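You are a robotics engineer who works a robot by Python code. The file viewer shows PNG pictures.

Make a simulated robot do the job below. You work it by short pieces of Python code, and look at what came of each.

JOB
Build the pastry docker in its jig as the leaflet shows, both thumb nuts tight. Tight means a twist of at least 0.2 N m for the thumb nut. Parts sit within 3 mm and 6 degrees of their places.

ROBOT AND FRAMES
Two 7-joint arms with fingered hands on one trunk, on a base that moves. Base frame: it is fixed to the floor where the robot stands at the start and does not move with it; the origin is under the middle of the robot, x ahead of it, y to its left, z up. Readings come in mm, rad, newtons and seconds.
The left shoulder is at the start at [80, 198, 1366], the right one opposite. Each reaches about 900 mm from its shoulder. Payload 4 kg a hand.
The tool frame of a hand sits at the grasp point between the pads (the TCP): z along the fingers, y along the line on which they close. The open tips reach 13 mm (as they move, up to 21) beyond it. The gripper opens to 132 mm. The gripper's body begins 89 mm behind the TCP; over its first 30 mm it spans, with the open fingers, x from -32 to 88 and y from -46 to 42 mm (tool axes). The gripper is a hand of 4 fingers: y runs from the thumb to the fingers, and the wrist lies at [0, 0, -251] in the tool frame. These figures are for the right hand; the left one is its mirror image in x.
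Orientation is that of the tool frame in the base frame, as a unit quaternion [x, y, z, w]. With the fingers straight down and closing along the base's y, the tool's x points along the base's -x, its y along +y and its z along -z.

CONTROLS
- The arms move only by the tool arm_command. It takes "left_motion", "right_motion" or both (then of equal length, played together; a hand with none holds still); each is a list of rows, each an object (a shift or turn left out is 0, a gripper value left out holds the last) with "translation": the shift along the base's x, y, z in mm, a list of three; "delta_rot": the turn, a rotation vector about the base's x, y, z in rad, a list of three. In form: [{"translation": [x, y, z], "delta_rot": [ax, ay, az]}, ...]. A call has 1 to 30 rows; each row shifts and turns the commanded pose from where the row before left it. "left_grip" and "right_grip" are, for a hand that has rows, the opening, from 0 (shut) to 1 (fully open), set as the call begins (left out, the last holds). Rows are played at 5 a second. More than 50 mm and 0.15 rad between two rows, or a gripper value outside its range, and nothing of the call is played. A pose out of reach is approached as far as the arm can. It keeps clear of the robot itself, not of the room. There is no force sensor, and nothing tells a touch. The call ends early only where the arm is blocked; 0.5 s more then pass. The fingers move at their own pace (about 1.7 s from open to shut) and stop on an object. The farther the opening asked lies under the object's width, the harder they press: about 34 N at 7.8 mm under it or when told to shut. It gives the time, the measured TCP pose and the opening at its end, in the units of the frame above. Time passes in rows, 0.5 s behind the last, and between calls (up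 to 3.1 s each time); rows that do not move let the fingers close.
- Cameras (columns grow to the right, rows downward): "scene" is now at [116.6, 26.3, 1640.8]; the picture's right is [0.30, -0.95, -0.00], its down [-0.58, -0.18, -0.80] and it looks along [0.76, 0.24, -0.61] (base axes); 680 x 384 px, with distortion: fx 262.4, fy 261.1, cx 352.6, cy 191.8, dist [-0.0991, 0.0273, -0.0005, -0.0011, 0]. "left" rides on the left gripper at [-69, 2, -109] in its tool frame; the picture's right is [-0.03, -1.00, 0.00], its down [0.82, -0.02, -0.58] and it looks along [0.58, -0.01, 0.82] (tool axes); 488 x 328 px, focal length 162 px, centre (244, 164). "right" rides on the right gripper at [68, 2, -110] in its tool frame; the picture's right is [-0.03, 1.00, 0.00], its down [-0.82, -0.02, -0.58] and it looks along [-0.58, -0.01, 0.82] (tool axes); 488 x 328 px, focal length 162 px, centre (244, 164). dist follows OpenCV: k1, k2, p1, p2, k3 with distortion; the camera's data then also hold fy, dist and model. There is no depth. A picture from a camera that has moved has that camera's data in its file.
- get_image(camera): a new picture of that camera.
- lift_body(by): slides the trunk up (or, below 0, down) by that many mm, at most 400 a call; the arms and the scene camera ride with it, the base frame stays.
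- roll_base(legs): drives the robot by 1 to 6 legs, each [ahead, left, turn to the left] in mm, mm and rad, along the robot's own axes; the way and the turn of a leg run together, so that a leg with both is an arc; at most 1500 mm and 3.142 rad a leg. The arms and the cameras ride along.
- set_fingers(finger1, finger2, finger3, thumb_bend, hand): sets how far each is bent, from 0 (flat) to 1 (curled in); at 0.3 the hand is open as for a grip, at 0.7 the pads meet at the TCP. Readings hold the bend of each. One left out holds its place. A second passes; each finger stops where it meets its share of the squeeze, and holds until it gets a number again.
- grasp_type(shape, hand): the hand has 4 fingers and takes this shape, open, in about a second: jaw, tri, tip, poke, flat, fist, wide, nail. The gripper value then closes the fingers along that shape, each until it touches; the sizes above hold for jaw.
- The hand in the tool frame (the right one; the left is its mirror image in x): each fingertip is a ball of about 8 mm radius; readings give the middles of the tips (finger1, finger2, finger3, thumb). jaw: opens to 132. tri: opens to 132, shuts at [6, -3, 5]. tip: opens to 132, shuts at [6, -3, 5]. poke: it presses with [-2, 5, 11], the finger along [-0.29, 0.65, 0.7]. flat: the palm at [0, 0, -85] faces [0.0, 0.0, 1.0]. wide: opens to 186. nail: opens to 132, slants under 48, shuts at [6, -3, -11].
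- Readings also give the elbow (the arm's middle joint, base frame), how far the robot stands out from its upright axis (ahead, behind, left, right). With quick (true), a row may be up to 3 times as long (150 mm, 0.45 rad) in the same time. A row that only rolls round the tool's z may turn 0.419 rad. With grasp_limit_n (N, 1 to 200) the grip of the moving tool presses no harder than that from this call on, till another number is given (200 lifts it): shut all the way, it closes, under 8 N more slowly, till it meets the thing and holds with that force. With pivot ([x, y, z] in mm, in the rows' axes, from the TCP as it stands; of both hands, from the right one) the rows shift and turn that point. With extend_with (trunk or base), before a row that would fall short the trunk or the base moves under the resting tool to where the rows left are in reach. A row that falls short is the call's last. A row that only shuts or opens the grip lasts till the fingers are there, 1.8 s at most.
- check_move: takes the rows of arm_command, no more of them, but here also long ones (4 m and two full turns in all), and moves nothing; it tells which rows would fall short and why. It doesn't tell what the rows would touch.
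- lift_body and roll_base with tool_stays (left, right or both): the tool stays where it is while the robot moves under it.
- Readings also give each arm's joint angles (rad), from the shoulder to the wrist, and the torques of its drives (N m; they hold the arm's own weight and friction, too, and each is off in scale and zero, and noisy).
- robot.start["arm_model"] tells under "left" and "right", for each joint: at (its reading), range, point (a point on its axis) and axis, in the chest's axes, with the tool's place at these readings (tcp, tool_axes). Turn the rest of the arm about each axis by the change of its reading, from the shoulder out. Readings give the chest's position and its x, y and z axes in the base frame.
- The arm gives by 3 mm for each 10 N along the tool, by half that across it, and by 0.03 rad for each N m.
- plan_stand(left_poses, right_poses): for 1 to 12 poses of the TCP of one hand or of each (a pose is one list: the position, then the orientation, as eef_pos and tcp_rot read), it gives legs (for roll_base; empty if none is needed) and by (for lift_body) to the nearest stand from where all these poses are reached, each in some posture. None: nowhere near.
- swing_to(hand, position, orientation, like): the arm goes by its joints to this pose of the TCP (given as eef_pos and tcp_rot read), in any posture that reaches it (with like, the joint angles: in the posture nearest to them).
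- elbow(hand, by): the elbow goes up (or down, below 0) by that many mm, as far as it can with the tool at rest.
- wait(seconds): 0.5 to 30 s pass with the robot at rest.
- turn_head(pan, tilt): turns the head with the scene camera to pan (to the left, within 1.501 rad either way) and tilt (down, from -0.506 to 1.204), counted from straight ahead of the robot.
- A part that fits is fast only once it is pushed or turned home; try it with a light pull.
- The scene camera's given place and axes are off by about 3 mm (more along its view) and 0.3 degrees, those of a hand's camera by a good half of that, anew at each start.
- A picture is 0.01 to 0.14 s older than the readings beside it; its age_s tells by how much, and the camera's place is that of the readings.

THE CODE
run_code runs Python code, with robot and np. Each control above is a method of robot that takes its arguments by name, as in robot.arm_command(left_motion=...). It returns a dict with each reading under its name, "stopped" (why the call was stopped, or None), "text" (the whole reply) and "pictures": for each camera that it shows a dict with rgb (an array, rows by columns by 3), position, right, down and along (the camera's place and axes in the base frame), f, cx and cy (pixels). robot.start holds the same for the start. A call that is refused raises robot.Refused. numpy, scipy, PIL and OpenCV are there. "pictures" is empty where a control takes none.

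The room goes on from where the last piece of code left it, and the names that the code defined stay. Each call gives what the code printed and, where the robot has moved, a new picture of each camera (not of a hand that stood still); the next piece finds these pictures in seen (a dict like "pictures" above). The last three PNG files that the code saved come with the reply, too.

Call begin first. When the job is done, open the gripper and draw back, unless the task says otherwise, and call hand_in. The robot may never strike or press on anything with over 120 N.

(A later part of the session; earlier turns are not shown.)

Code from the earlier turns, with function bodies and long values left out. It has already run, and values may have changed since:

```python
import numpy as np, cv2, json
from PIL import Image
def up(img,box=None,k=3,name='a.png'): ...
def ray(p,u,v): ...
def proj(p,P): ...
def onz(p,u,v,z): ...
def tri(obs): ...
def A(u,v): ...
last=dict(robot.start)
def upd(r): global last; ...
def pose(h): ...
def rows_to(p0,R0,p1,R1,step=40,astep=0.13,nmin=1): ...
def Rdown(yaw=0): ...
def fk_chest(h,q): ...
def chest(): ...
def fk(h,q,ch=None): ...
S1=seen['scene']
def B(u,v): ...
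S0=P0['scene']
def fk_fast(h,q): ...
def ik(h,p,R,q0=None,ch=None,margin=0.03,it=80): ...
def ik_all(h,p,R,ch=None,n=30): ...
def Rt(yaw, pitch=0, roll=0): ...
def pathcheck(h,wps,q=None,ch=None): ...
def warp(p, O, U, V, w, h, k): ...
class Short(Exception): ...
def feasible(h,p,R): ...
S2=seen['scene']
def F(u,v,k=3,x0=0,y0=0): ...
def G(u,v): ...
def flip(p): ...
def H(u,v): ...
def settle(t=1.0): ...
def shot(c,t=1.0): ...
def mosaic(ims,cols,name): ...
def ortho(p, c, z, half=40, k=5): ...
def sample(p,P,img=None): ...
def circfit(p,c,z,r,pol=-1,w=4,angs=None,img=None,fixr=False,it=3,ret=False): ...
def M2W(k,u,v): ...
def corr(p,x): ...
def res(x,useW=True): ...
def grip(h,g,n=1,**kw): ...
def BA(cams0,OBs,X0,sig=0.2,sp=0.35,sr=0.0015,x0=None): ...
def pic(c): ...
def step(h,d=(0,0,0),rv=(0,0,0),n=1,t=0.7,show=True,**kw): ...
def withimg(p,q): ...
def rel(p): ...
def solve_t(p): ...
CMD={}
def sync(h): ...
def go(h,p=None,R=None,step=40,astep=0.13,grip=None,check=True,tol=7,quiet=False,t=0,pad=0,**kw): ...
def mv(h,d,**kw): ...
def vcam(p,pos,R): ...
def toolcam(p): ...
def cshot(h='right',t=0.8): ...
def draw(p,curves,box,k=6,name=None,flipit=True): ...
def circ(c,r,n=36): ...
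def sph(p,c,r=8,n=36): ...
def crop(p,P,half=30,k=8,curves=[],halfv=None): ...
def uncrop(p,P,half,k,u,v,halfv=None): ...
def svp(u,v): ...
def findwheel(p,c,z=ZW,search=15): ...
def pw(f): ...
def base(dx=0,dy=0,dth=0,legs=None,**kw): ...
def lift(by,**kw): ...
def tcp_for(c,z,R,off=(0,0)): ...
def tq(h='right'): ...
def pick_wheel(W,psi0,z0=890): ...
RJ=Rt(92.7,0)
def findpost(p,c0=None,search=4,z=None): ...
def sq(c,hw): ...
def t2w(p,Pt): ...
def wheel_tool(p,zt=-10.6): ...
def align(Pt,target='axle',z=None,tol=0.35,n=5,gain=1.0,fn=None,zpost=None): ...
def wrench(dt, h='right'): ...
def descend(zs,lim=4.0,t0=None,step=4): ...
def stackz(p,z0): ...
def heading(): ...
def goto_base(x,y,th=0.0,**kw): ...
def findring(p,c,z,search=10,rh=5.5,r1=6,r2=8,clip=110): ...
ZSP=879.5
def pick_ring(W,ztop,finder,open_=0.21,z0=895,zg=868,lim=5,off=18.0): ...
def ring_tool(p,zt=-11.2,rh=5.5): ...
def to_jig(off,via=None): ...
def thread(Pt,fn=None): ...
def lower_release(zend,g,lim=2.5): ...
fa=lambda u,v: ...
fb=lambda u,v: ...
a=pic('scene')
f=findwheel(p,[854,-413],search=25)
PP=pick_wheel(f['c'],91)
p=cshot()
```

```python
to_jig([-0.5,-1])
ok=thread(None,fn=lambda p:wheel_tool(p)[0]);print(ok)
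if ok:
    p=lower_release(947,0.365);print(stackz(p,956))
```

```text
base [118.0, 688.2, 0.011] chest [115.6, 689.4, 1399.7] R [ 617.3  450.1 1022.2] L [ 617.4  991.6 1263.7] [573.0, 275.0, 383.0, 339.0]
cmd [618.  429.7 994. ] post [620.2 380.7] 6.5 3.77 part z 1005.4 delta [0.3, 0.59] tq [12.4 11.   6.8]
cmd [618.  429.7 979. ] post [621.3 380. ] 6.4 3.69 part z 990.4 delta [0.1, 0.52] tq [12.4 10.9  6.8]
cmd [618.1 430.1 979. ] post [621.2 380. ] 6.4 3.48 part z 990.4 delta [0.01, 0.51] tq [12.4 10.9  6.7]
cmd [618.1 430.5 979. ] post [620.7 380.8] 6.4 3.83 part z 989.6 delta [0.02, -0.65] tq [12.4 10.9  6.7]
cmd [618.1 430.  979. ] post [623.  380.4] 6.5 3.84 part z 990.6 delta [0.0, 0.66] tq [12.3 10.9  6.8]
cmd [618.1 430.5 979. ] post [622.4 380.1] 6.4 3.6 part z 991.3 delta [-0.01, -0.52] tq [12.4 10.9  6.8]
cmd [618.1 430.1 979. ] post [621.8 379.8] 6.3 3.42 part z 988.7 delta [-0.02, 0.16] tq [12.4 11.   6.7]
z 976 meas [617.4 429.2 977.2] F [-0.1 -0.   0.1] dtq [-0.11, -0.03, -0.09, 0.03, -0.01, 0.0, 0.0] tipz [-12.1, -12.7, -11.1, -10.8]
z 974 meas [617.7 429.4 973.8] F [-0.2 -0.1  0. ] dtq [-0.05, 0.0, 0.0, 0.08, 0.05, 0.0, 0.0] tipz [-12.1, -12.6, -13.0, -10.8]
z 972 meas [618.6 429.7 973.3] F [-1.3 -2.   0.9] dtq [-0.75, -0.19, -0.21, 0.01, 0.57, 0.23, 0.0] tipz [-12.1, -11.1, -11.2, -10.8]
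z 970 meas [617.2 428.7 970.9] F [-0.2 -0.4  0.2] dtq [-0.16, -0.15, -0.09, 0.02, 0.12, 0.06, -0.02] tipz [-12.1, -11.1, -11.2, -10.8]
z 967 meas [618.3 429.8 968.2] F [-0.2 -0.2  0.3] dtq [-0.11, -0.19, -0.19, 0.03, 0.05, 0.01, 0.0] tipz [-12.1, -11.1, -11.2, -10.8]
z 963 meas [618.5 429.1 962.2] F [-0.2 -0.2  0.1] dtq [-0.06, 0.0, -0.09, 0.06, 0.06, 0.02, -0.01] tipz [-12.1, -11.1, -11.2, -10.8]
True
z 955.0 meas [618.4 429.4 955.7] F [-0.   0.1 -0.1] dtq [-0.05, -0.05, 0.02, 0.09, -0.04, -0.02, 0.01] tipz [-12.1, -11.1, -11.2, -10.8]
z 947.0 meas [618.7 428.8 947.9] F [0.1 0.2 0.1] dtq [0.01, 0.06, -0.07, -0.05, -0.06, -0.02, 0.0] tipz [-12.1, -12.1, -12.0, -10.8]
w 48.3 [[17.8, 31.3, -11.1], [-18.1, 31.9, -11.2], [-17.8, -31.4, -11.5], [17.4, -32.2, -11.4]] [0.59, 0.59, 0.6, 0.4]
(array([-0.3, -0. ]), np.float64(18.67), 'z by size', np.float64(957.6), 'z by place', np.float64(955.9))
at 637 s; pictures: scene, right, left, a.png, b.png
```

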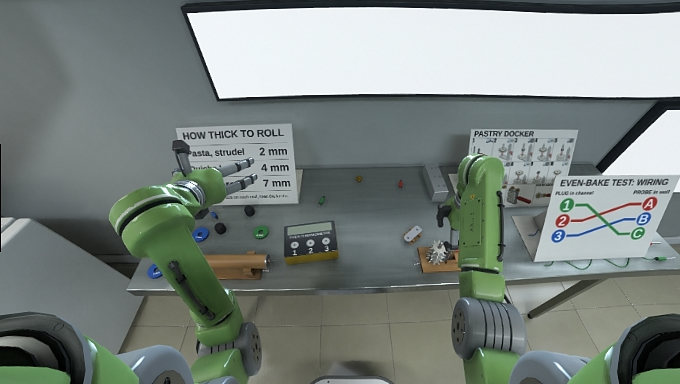

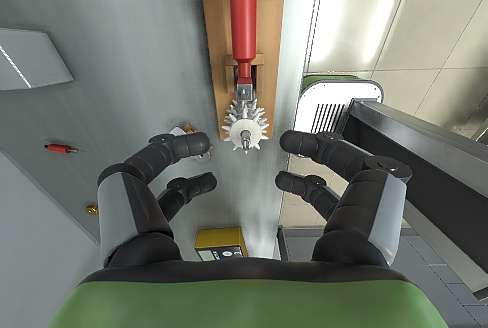

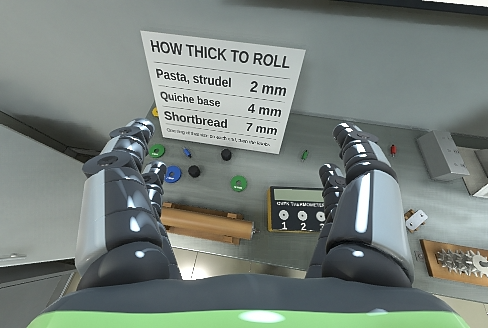

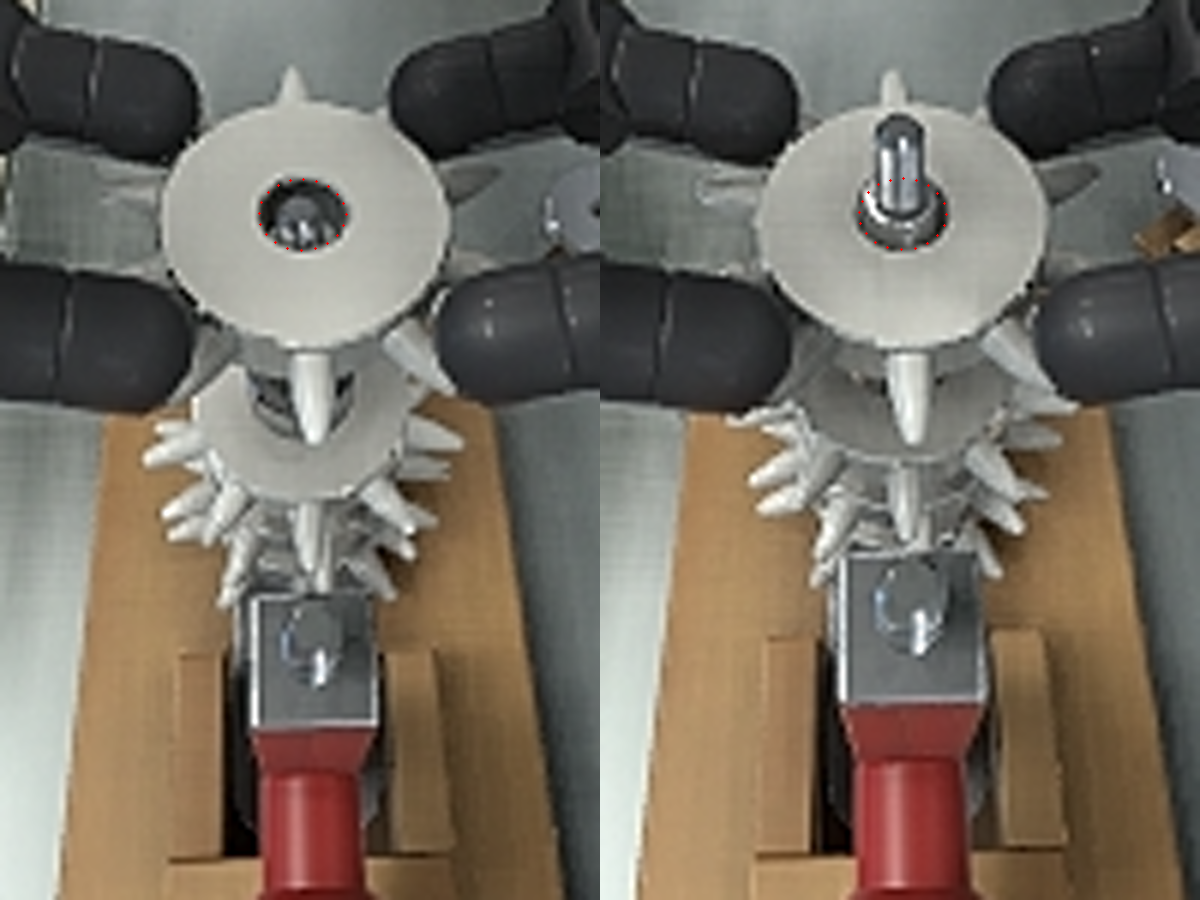

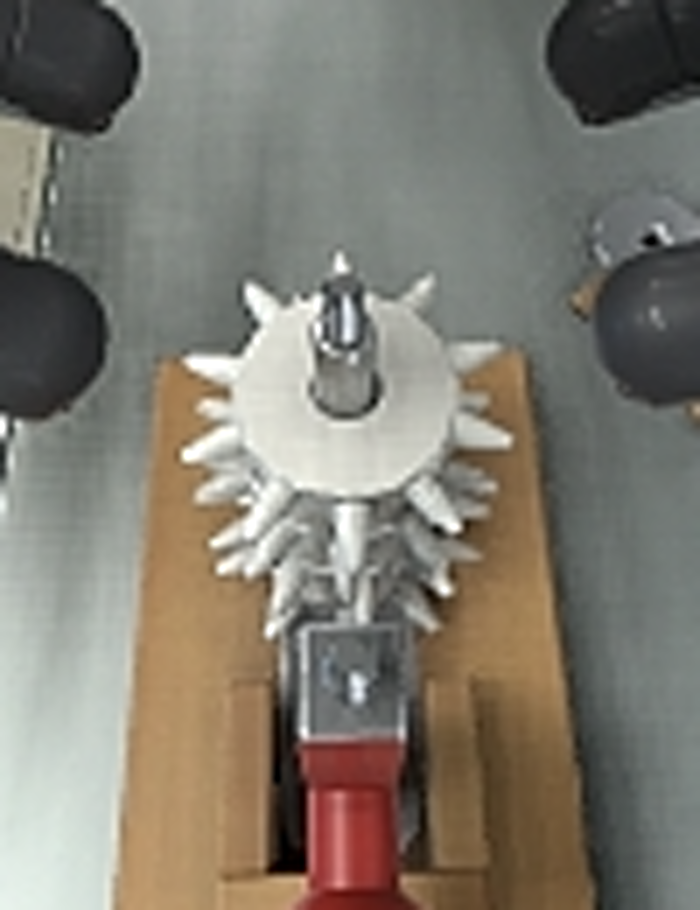

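```python
go('right',[590,420,1030],RJ,quiet=True)
goto_base(30,690)
goto_base(30,-200)
goto_base(30,-1080)
base(0,0,float(np.pi/2-heading()))
goto_base(590,-1060,np.pi/2)
print(heading())
```

```text
base [26.4, 692.3, 0.006] chest [30.7, 691.9, 1399.6] R [ 503.   421.3 1029.8] L [ 531.2  993.4 1262.4] [551.0, 275.0, 382.0, 369.0]
base [24.5, -189.9, -0.006] chest [27.0, -192.9, 1398.9] R [ 496.5 -468.  1030.7] L [ 530.5  103.3 1262.8] [550.0, 275.0, 382.0, 369.0]
base [27.2, -1081.0, -0.009] chest [30.1, -1080.7, 1399.4] R [  501.7 -1358.   1031.3] L [ 535.5 -788.7 1262.6] [550.0, 275.0, 383.0, 369.0]
base [32.3, -1084.9, 1.545] chest [28.7, -1079.7, 1399.9] R [ 314.2 -616.4 1030.7] L [-254.4 -568.8 1264.3] [550.0, 275.0, 382.0, 369.0]
base [582.5, -1055.4, 1.541] chest [582.3, -1054.8, 1400.3] R [ 870.  -590.8 1030.9] L [ 301.5 -543.6 1262.9] [550.0, 275.0, 382.0, 369.0]
1.5434921896719798
at 663 s; pictures: scene, right, left
```

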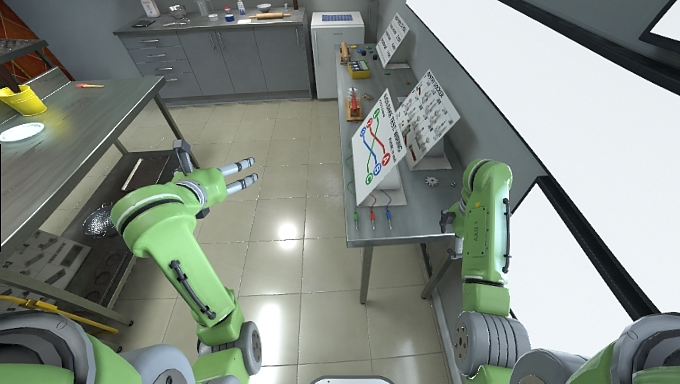

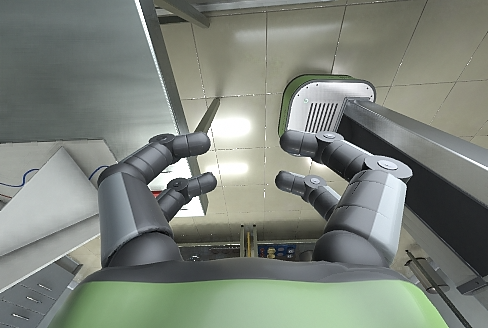

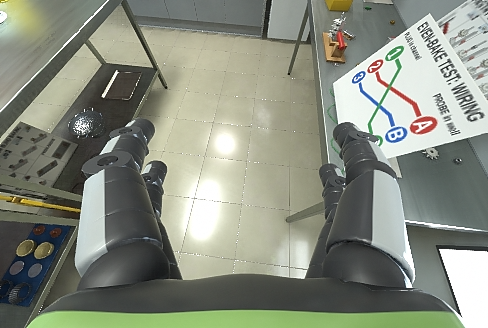

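```python
S4=seen['scene']
print('rear table edge',onz(S4,165,78,870),onz(S4,2,250,870))
go('right',[930,-560,1030],Rt(92.7,0),quiet=True)
a=cshot()
goto_base(595,-880,heading())
b=cshot()
up(flip(b),None,3,'a.png')
sc=pic('scene');up(sc['rgb'],(300,60,680,330),4,'b.png')
```

```text
rear table edge [-709.6  871.1  870. ] [-660.8 -501.6  870. ]
base [598.6, -884.2, 1.548] chest [595.3, -881.7, 1402.4] R [ 939.  -387.5 1027.4] L [ 309.6 -373.8 1263.2] [559.0, 275.0, 382.0, 411.0]
at 670 s; pictures: scene, right, left, a.png, b.png
```

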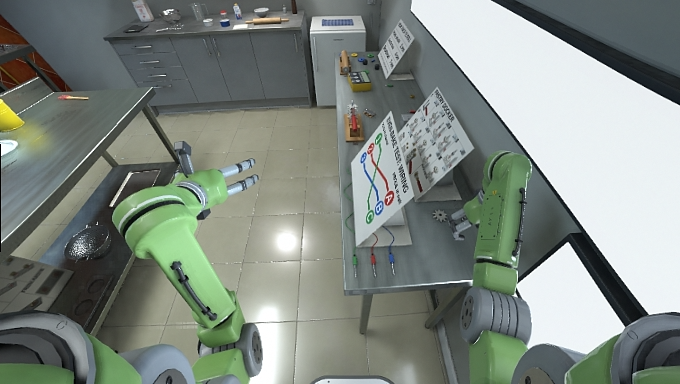

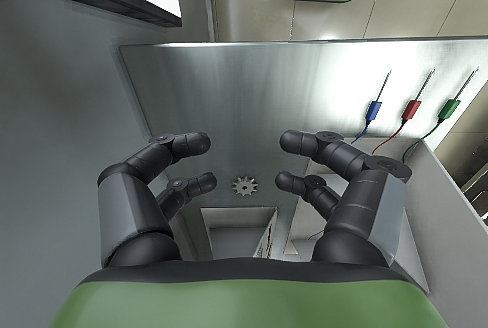

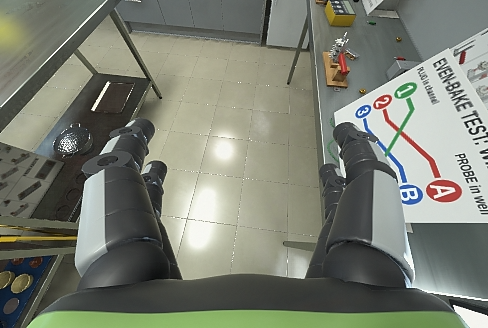

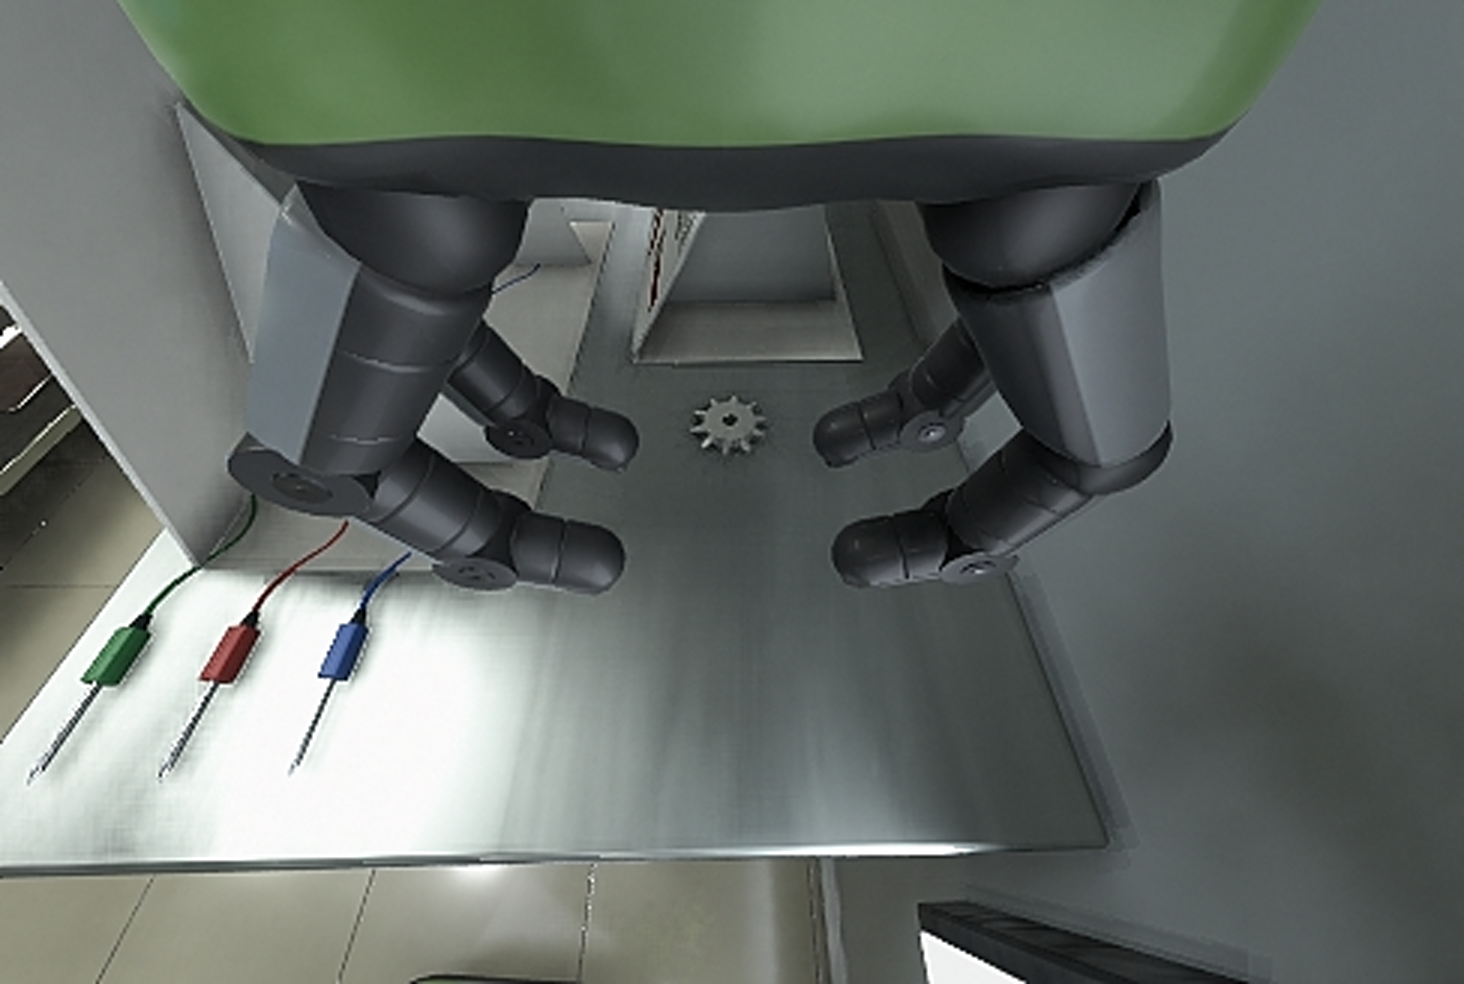

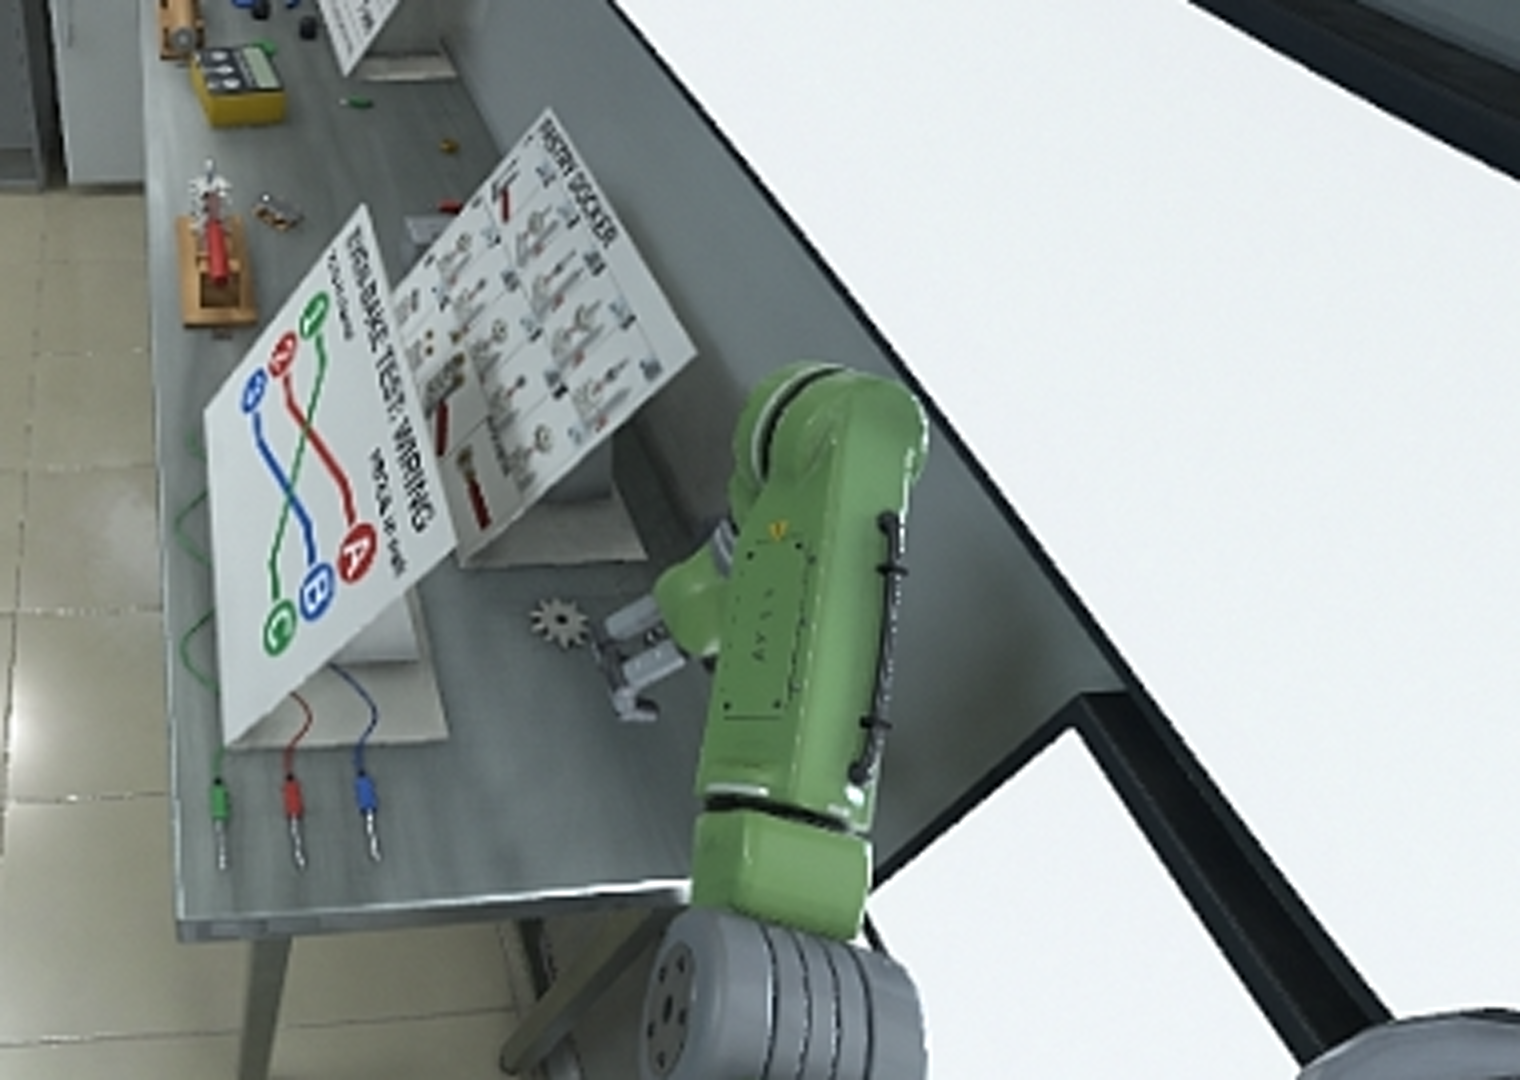

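```python
print('table back corner',onz(b['meas'],*F(1110,845),869),'edge',onz(b['meas'],*F(1015,585),869))
print('upper panel BL',tri([(S0,184,111),(S1,151,102)]))
print('lower panel TL',tri([(S0,574,164),(S1,584,106),(S2,429,111)]))
print('leaflet foot',onz(b['meas'],*F(635,361),871),onz(b['meas'],*F(862,359),871))
print('leaflet TR',tri([(sc,300+697/4,60+352/4),(S0,*A(1190,180)),(S1,*B(1299,49))]))
print('sign TR',tri([(sc,300+457/4,60+545/4),(S1,585,165)]))
pw(findwheel(b['meas'],[934,-211],search=25))
up(flip(a),None,3,'a.png')
```

```text
table back corner [1112.8 -457.3  869. ] edge [1109.  -331.6  869. ]
upper panel BL (array([1001.6, 1139.8, 1231.4]), [3.6, 3.6])
lower panel TL (array([1079.6, -508.5, 1184. ]), [4.8, 2.4, 3.3])
leaflet foot [ 853.8 -138.8  871. ] [1043.  -131.5  871. ]
leaflet TR (array([ 999.7, -133.6, 1136.5]), [1.5, 1.3, 1.7])
sign TR (array([ 767.3, -332.7, 1136.3]), [1.7, 1.7])
{'c': [934.65, -210.38], 'rh': 5.27, 'e': 0.24, 'co': [934.48, -210.25], 'ro': 19.11, 'e2': 0.35, 'ph': 12.71, 'sc': 77.74}
at 670 s; pictures: a.png
```

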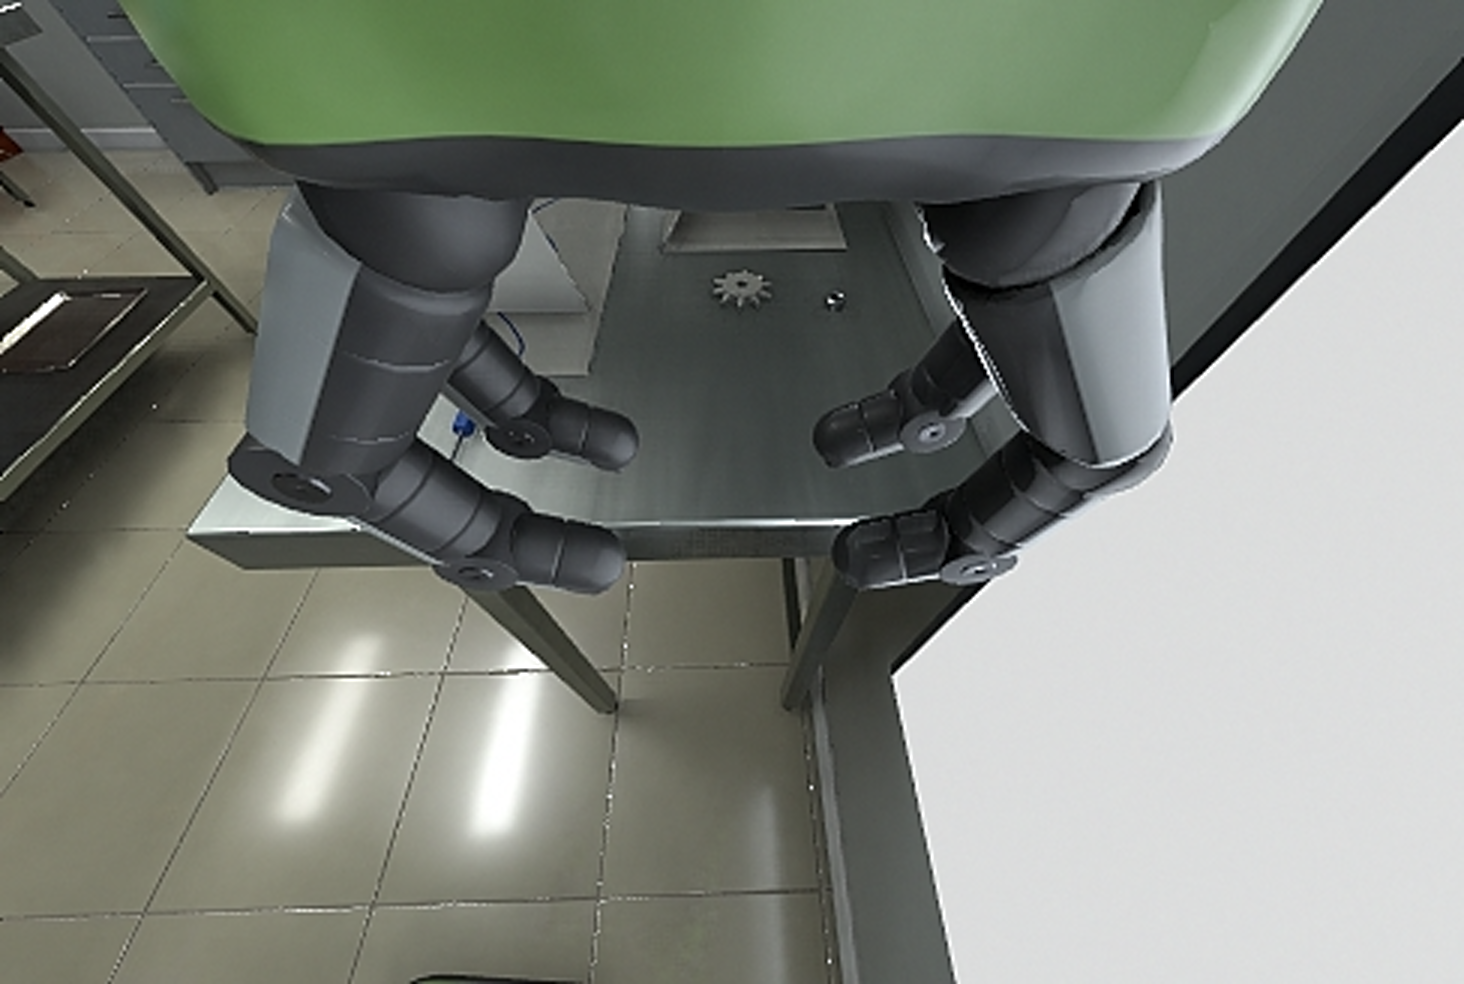

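```python
goto_base(605,-795,heading())
lift(-25)
go('right',[934,-280,950],Rt(85,0),step=20,quiet=True)
go('right',[934,-225,925],step=15,quiet=True)
p=cshot();f=findwheel(p,[934.6,-210.4],search=20);pw(f);pw(findring(p,[1018,-233],ZSP,search=20))
Image.fromarray(ortho(p,[960,-220],876,110,4)).save('b.png')
assert f['sc']>25 and np.linalg.norm(f['c']-[934.6,-210.4])<8
PP=pick_wheel(f['c'],85)
print(wheel_tool(PP[1]),wheel_tool(PP[2]))
```

```text
base [600.6, -797.0, 1.549] chest [600.5, -792.3, 1402.9] R [ 945.1 -296.8 1027.7] L [ 314.6 -283.6 1263.9] [558.0, 275.0, 382.0, 411.0]
chest [601.2, -791.8, 1378.1] [-787.0, 53.0]
{'c': [933.55, -208.39], 'rh': 5.52, 'e': 0.12, 'co': [933.36, -208.41], 'ro': 19.01, 'e2': 0.18, 'ph': 13.06, 'sc': 78.3}
{'c': [1009.71, -237.76], 'c0': [1008.75, -237.0], 'rh': 5.12, 'e': 0.23, 'sc': 18.58}
{'c': [933.43, -207.77], 'rh': 5.52, 'e': 0.1, 'co': [933.55, -207.74], 'ro': 19.09, 'e2': 0.1, 'ph': 13.03, 'sc': 69.39}
{'c': [933.75, -207.49], 'rh': 5.54, 'e': 0.1, 'co': [933.64, -207.49], 'ro': 19.03, 'e2': 0.19, 'ph': 12.99, 'sc': 69.54}
right cmd [ 933.6 -207.6  871. ] err [ 0.4 -0.7  0.6] rot [0.002, 0.004, 0.003] w 48.8 tipz [-11.1, -10.4, -9.9, -10.0]
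[ 0.  -0.2  0.   0.1 -0.   0.   0. ]
right cmd [ 933.6 -207.6  868. ] err [ 1.2 -1.1 -0.2] rot [0.003, 0.003, 0.003] w 48.8 tipz [-11.1, -10.4, -9.9, -10.0]
[ 0.  -0.8 -0.5 -0.3  0.   0.   0. ]
w 29.4 [[18.3, 20.0, -12.5], [-17.9, 22.6, -11.1], [-17.9, -21.8, -10.6], [18.7, -24.5, -11.4]] [0.68, 0.66, 0.67, 0.49]
28.1 [[18.3, 18.8, -12.1], [-17.6, 21.2, -12.3], [-18.1, -21.2, -12.7], [18.7, -22.6, -12.2]] [ 0.  -2.  -1.2 -0.6  0.  -0.   0. ]
right cmd [ 933.6 -207.6  892. ] err [-0.1 -2.2  0.3] rot [0.002, 0.004, 0.003] w 27.8 tipz [-11.7, -12.3, -11.0, -12.2]
[[18.0, 20.5, -11.7], [-17.6, 21.2, -12.3], [-17.4, -20.9, -11.0], [18.7, -22.6, -12.2]]
(array([  0.6,  -0.9, -10.6]), np.float64(5.495204228670451), np.float64(18.74021362622984)) (array([  0.7,  -0.7, -10.6]), np.float64(5.404207604264079), np.float64(18.66235692159696))
at 688 s; pictures: scene, right, left, b.png, a.png
```

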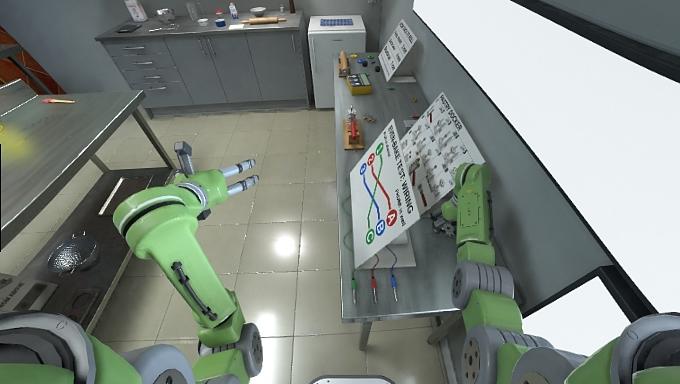

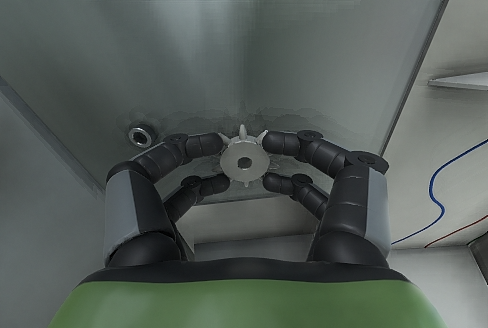

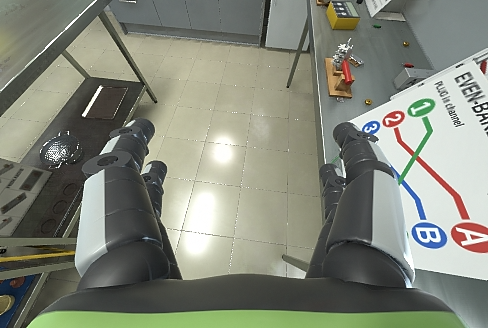

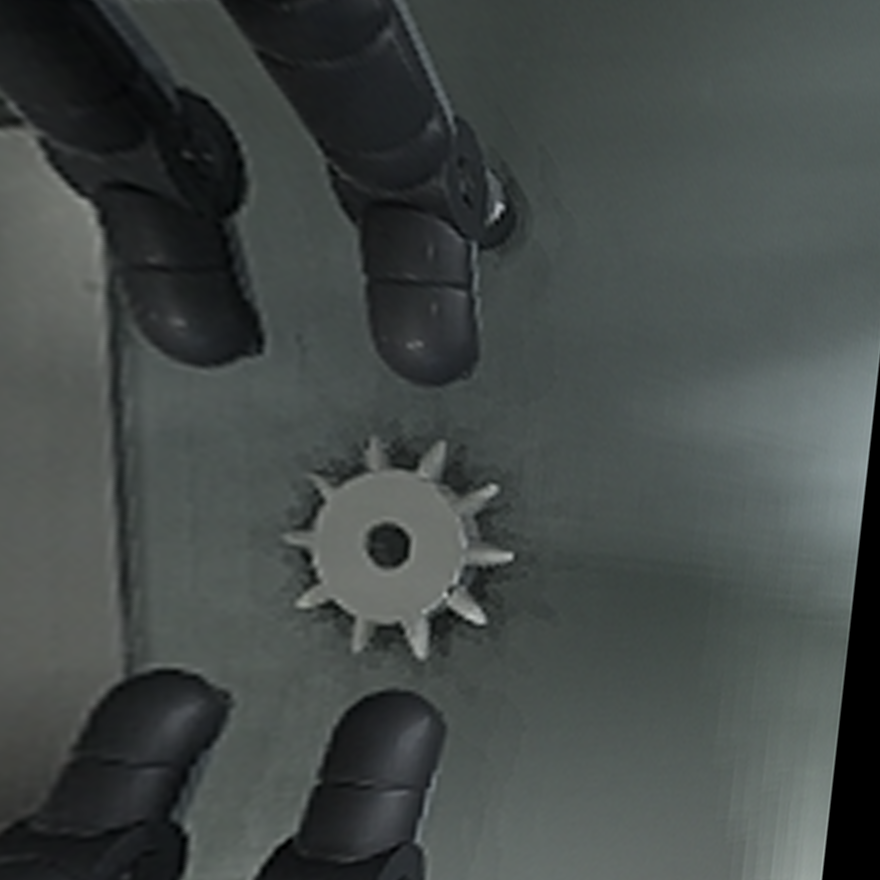

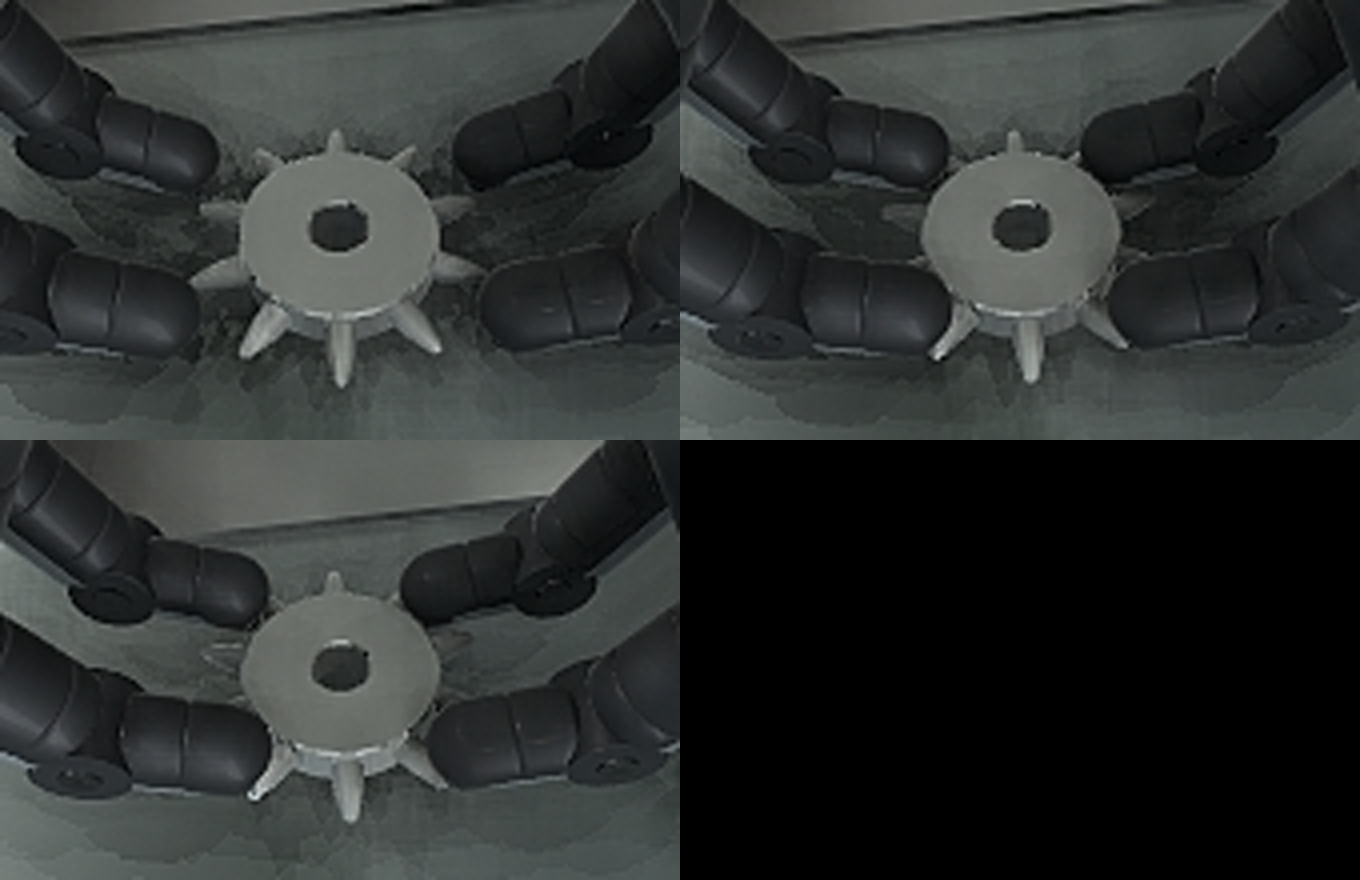

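```python
def place_flat(xy,R,off=(0,0),g=0.365,zg=868.5):
    go('right',tcp_for(xy,885,R,off),R,step=15,quiet=True,t=0.5);t0=tq()
    go('right',tcp_for(xy,zg,R,off),R,step=5,t=0.5,quiet=True);print('set down',wrench(tq()-t0))
    grip('right',g);settle(0.5)
    mv('right',[0,0,28],step=8,quiet=True)
go('right',[930,-385,895],Rt(90,0),step=20,quiet=True)
place_flat([868,-400],Rt(90,0))
p=cshot();pw(findwheel(p,[868,-400]))
go('right',[940,-385,900],step=20,quiet=True,grip=0.21)
go('right',[985,-240,897],step=20,quiet=True)
p=cshot();f=findring(p,[1018,-233],ZSP,search=12);pw(f)
go('right',[1003,-225,892],step=10,quiet=True)
p=cshot();f=findring(p,[1018,-233],ZSP,search=12);pw(f)
print(last['right_elbow'],last['right_joint angles'],last['stands out'])
sc=pic('scene');up(sc['rgb'],(400,100,640,330),5,'b.png')
```

```text
set down [ 0.3 -0.5  2.9]
w 48.8 [[17.4, 31.9, -11.3], [-18.3, 31.4, -10.9], [-17.4, -32.5, -9.9], [17.7, -32.0, -11.0]] [0.59, 0.59, 0.59, 0.4]
{'c': [868.56, -399.57], 'rh': 5.48, 'e': 0.16, 'co': [868.5, -399.68], 'ro': 18.95, 'e2': 0.1, 'ph': -16.14, 'sc': 91.65}
{'c': [1018.26, -228.15], 'c0': [1017.5, -228.5], 'rh': 5.19, 'e': 0.12, 'sc': 29.78}
{'c': [1019.75, -228.86], 'c0': [1019.25, -229.5], 'rh': 5.39, 'e': 0.12, 'sc': 38.26}
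[886.2, -510.7, 1144.6] [0.37, 0.447, 0.431, 0.799, 2.443, 2.065, 0.48] [638.0, 275.0, 382.0, 462.0]
at 704 s; pictures: scene, right, b.png
```

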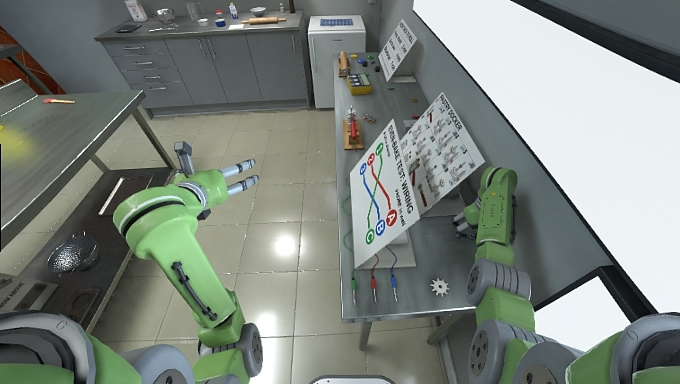

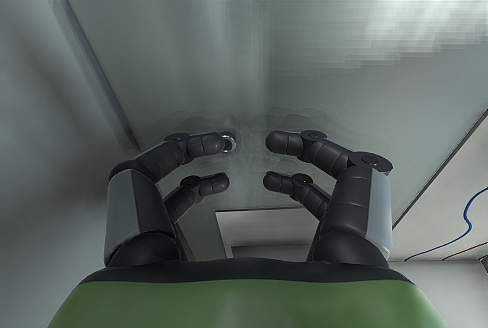

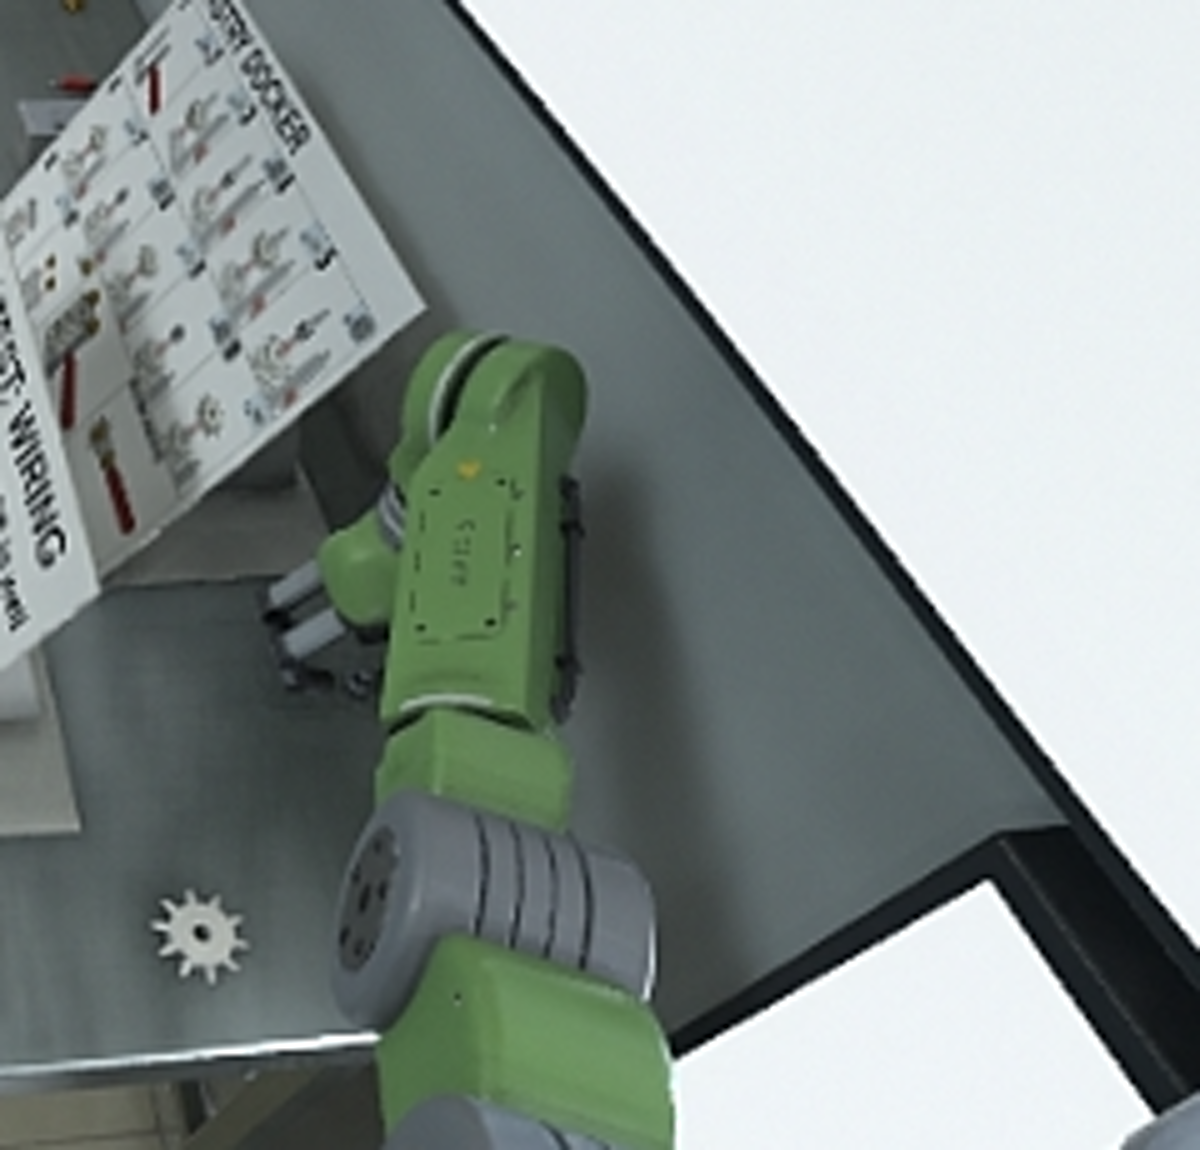

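```python
t0=tq()
go('right',[1018,-216,888],step=5,quiet=True,t=0.6);print(wrench(tq()-t0),last['stands out'])
PP=pick_ring([1019.3,-229],ZSP,findring,z0=888)
ST=ring_tool(PP[1]);print(ST);ST=ST[0]
go('right',[975,-280,895],step=12,quiet=True)
```

```text
[-0.  -0.3  0.2] [647.0, 275.0, 381.0, 478.0]
{'c': [1018.88, -227.19], 'c0': [1018.8, -227.75], 'rh': 5.45, 'e': 0.1, 'sc': 50.69}
{'c': [1018.63, -228.05], 'c0': [1018.38, -228.44], 'rh': 5.52, 'e': 0.15, 'sc': 54.45}
[-0.  -0.1  0.4]
{'c': [1019.72, -226.84], 'c0': [1019.46, -227.26], 'rh': 5.53, 'e': 0.1, 'sc': 55.98}
right cmd [1019.4 -209.1  868. ] err [ 0.  -1.7 -0.5] rot [-0.003, 0.0, 0.003] w 27.9 tipz [-10.9, -10.0, -11.0, -10.9]
[-0.  -0.2  0.7]
w 9.9 [[17.4, 16.1, -10.0], [-17.3, 7.0, -9.4], [-17.8, -7.1, -10.5], [17.3, -18.1, -10.5]] [0.71, 0.75, 0.75, 0.54]
6.7 [[18.1, 15.3, -11.3], [-18.3, 5.5, -10.8], [-18.0, -6.0, -12.4], [18.7, -13.7, -11.1]] [0.1 0.2 0.4]
right cmd [1019.4 -209.1  892. ] err [ 1.2 -0.9 -0.8] rot [-0.001, -0.001, 0.003] w 6.2 tipz [-11.0, -10.8, -12.4, -11.1]
[[18.2, 14.2, -11.0], [-18.3, 5.5, -10.8], [-18.0, -6.0, -12.4], [18.7, -13.7, -11.1]]
(array([ 19.4,  -0.1, -11.2]), np.float64(5.496990731179017), np.float64(0.08819509098437647))
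at 718 s; pictures: scene, right, a.png
```

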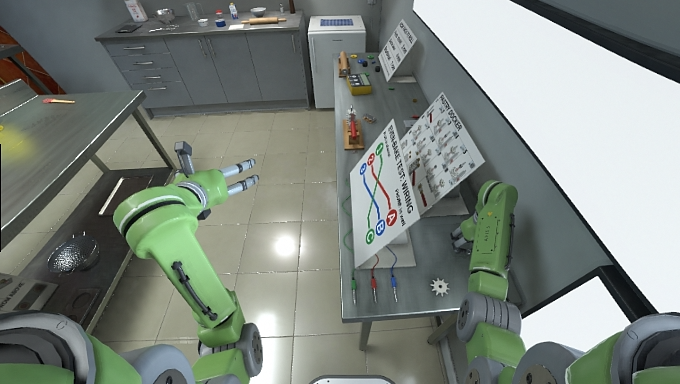

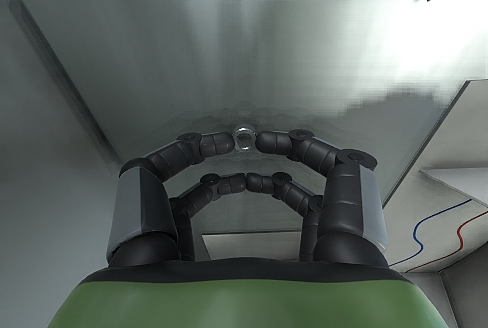

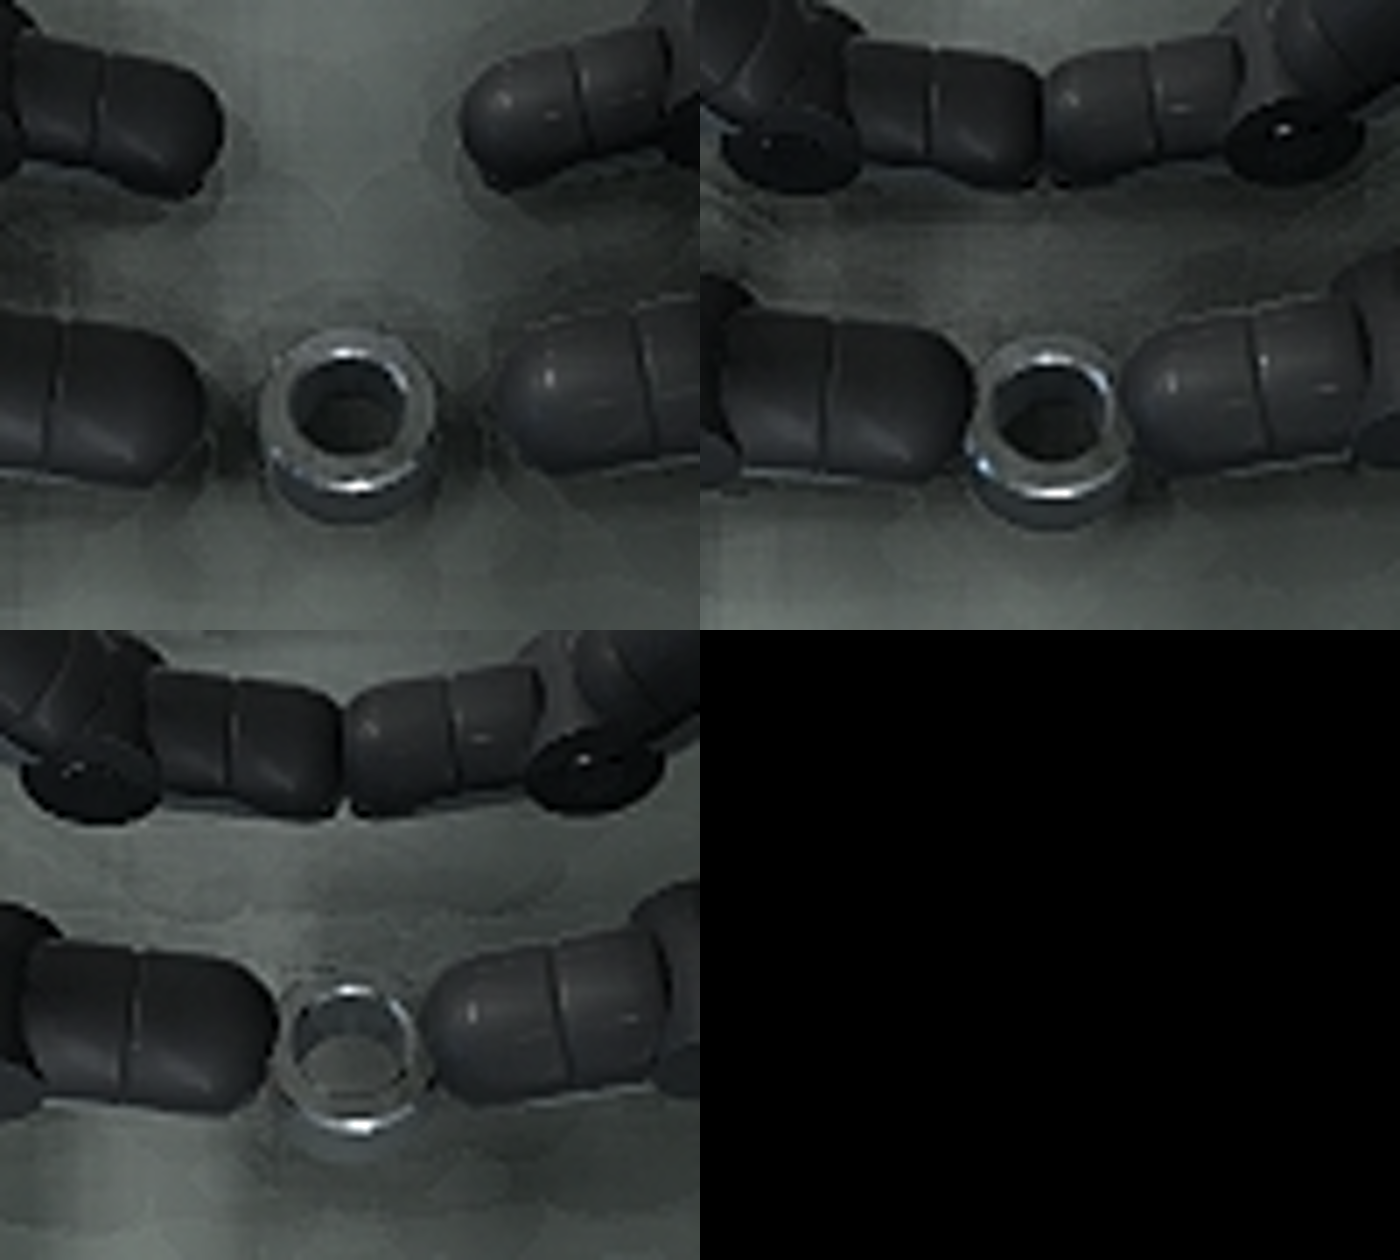

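```python
go('right',[940,-300,885],step=12,quiet=True)
a=cshot();settle(20);b=cshot()
mosaic([draw(toolcam(p),[circ(ST,5.5,20),circ(ST,9,30)],(215,118,275,168),10) for p in(PP[1],PP[2],a,b)],2,'a.png');print(last['right_fingertips'])
```

```text
[[17.9, 13.6, -10.3], [-18.3, 5.5, -10.8], [-18.0, -6.0, -12.4], [18.2, -14.6, -10.9]]
at 740 s; pictures: scene, right, a.png
```

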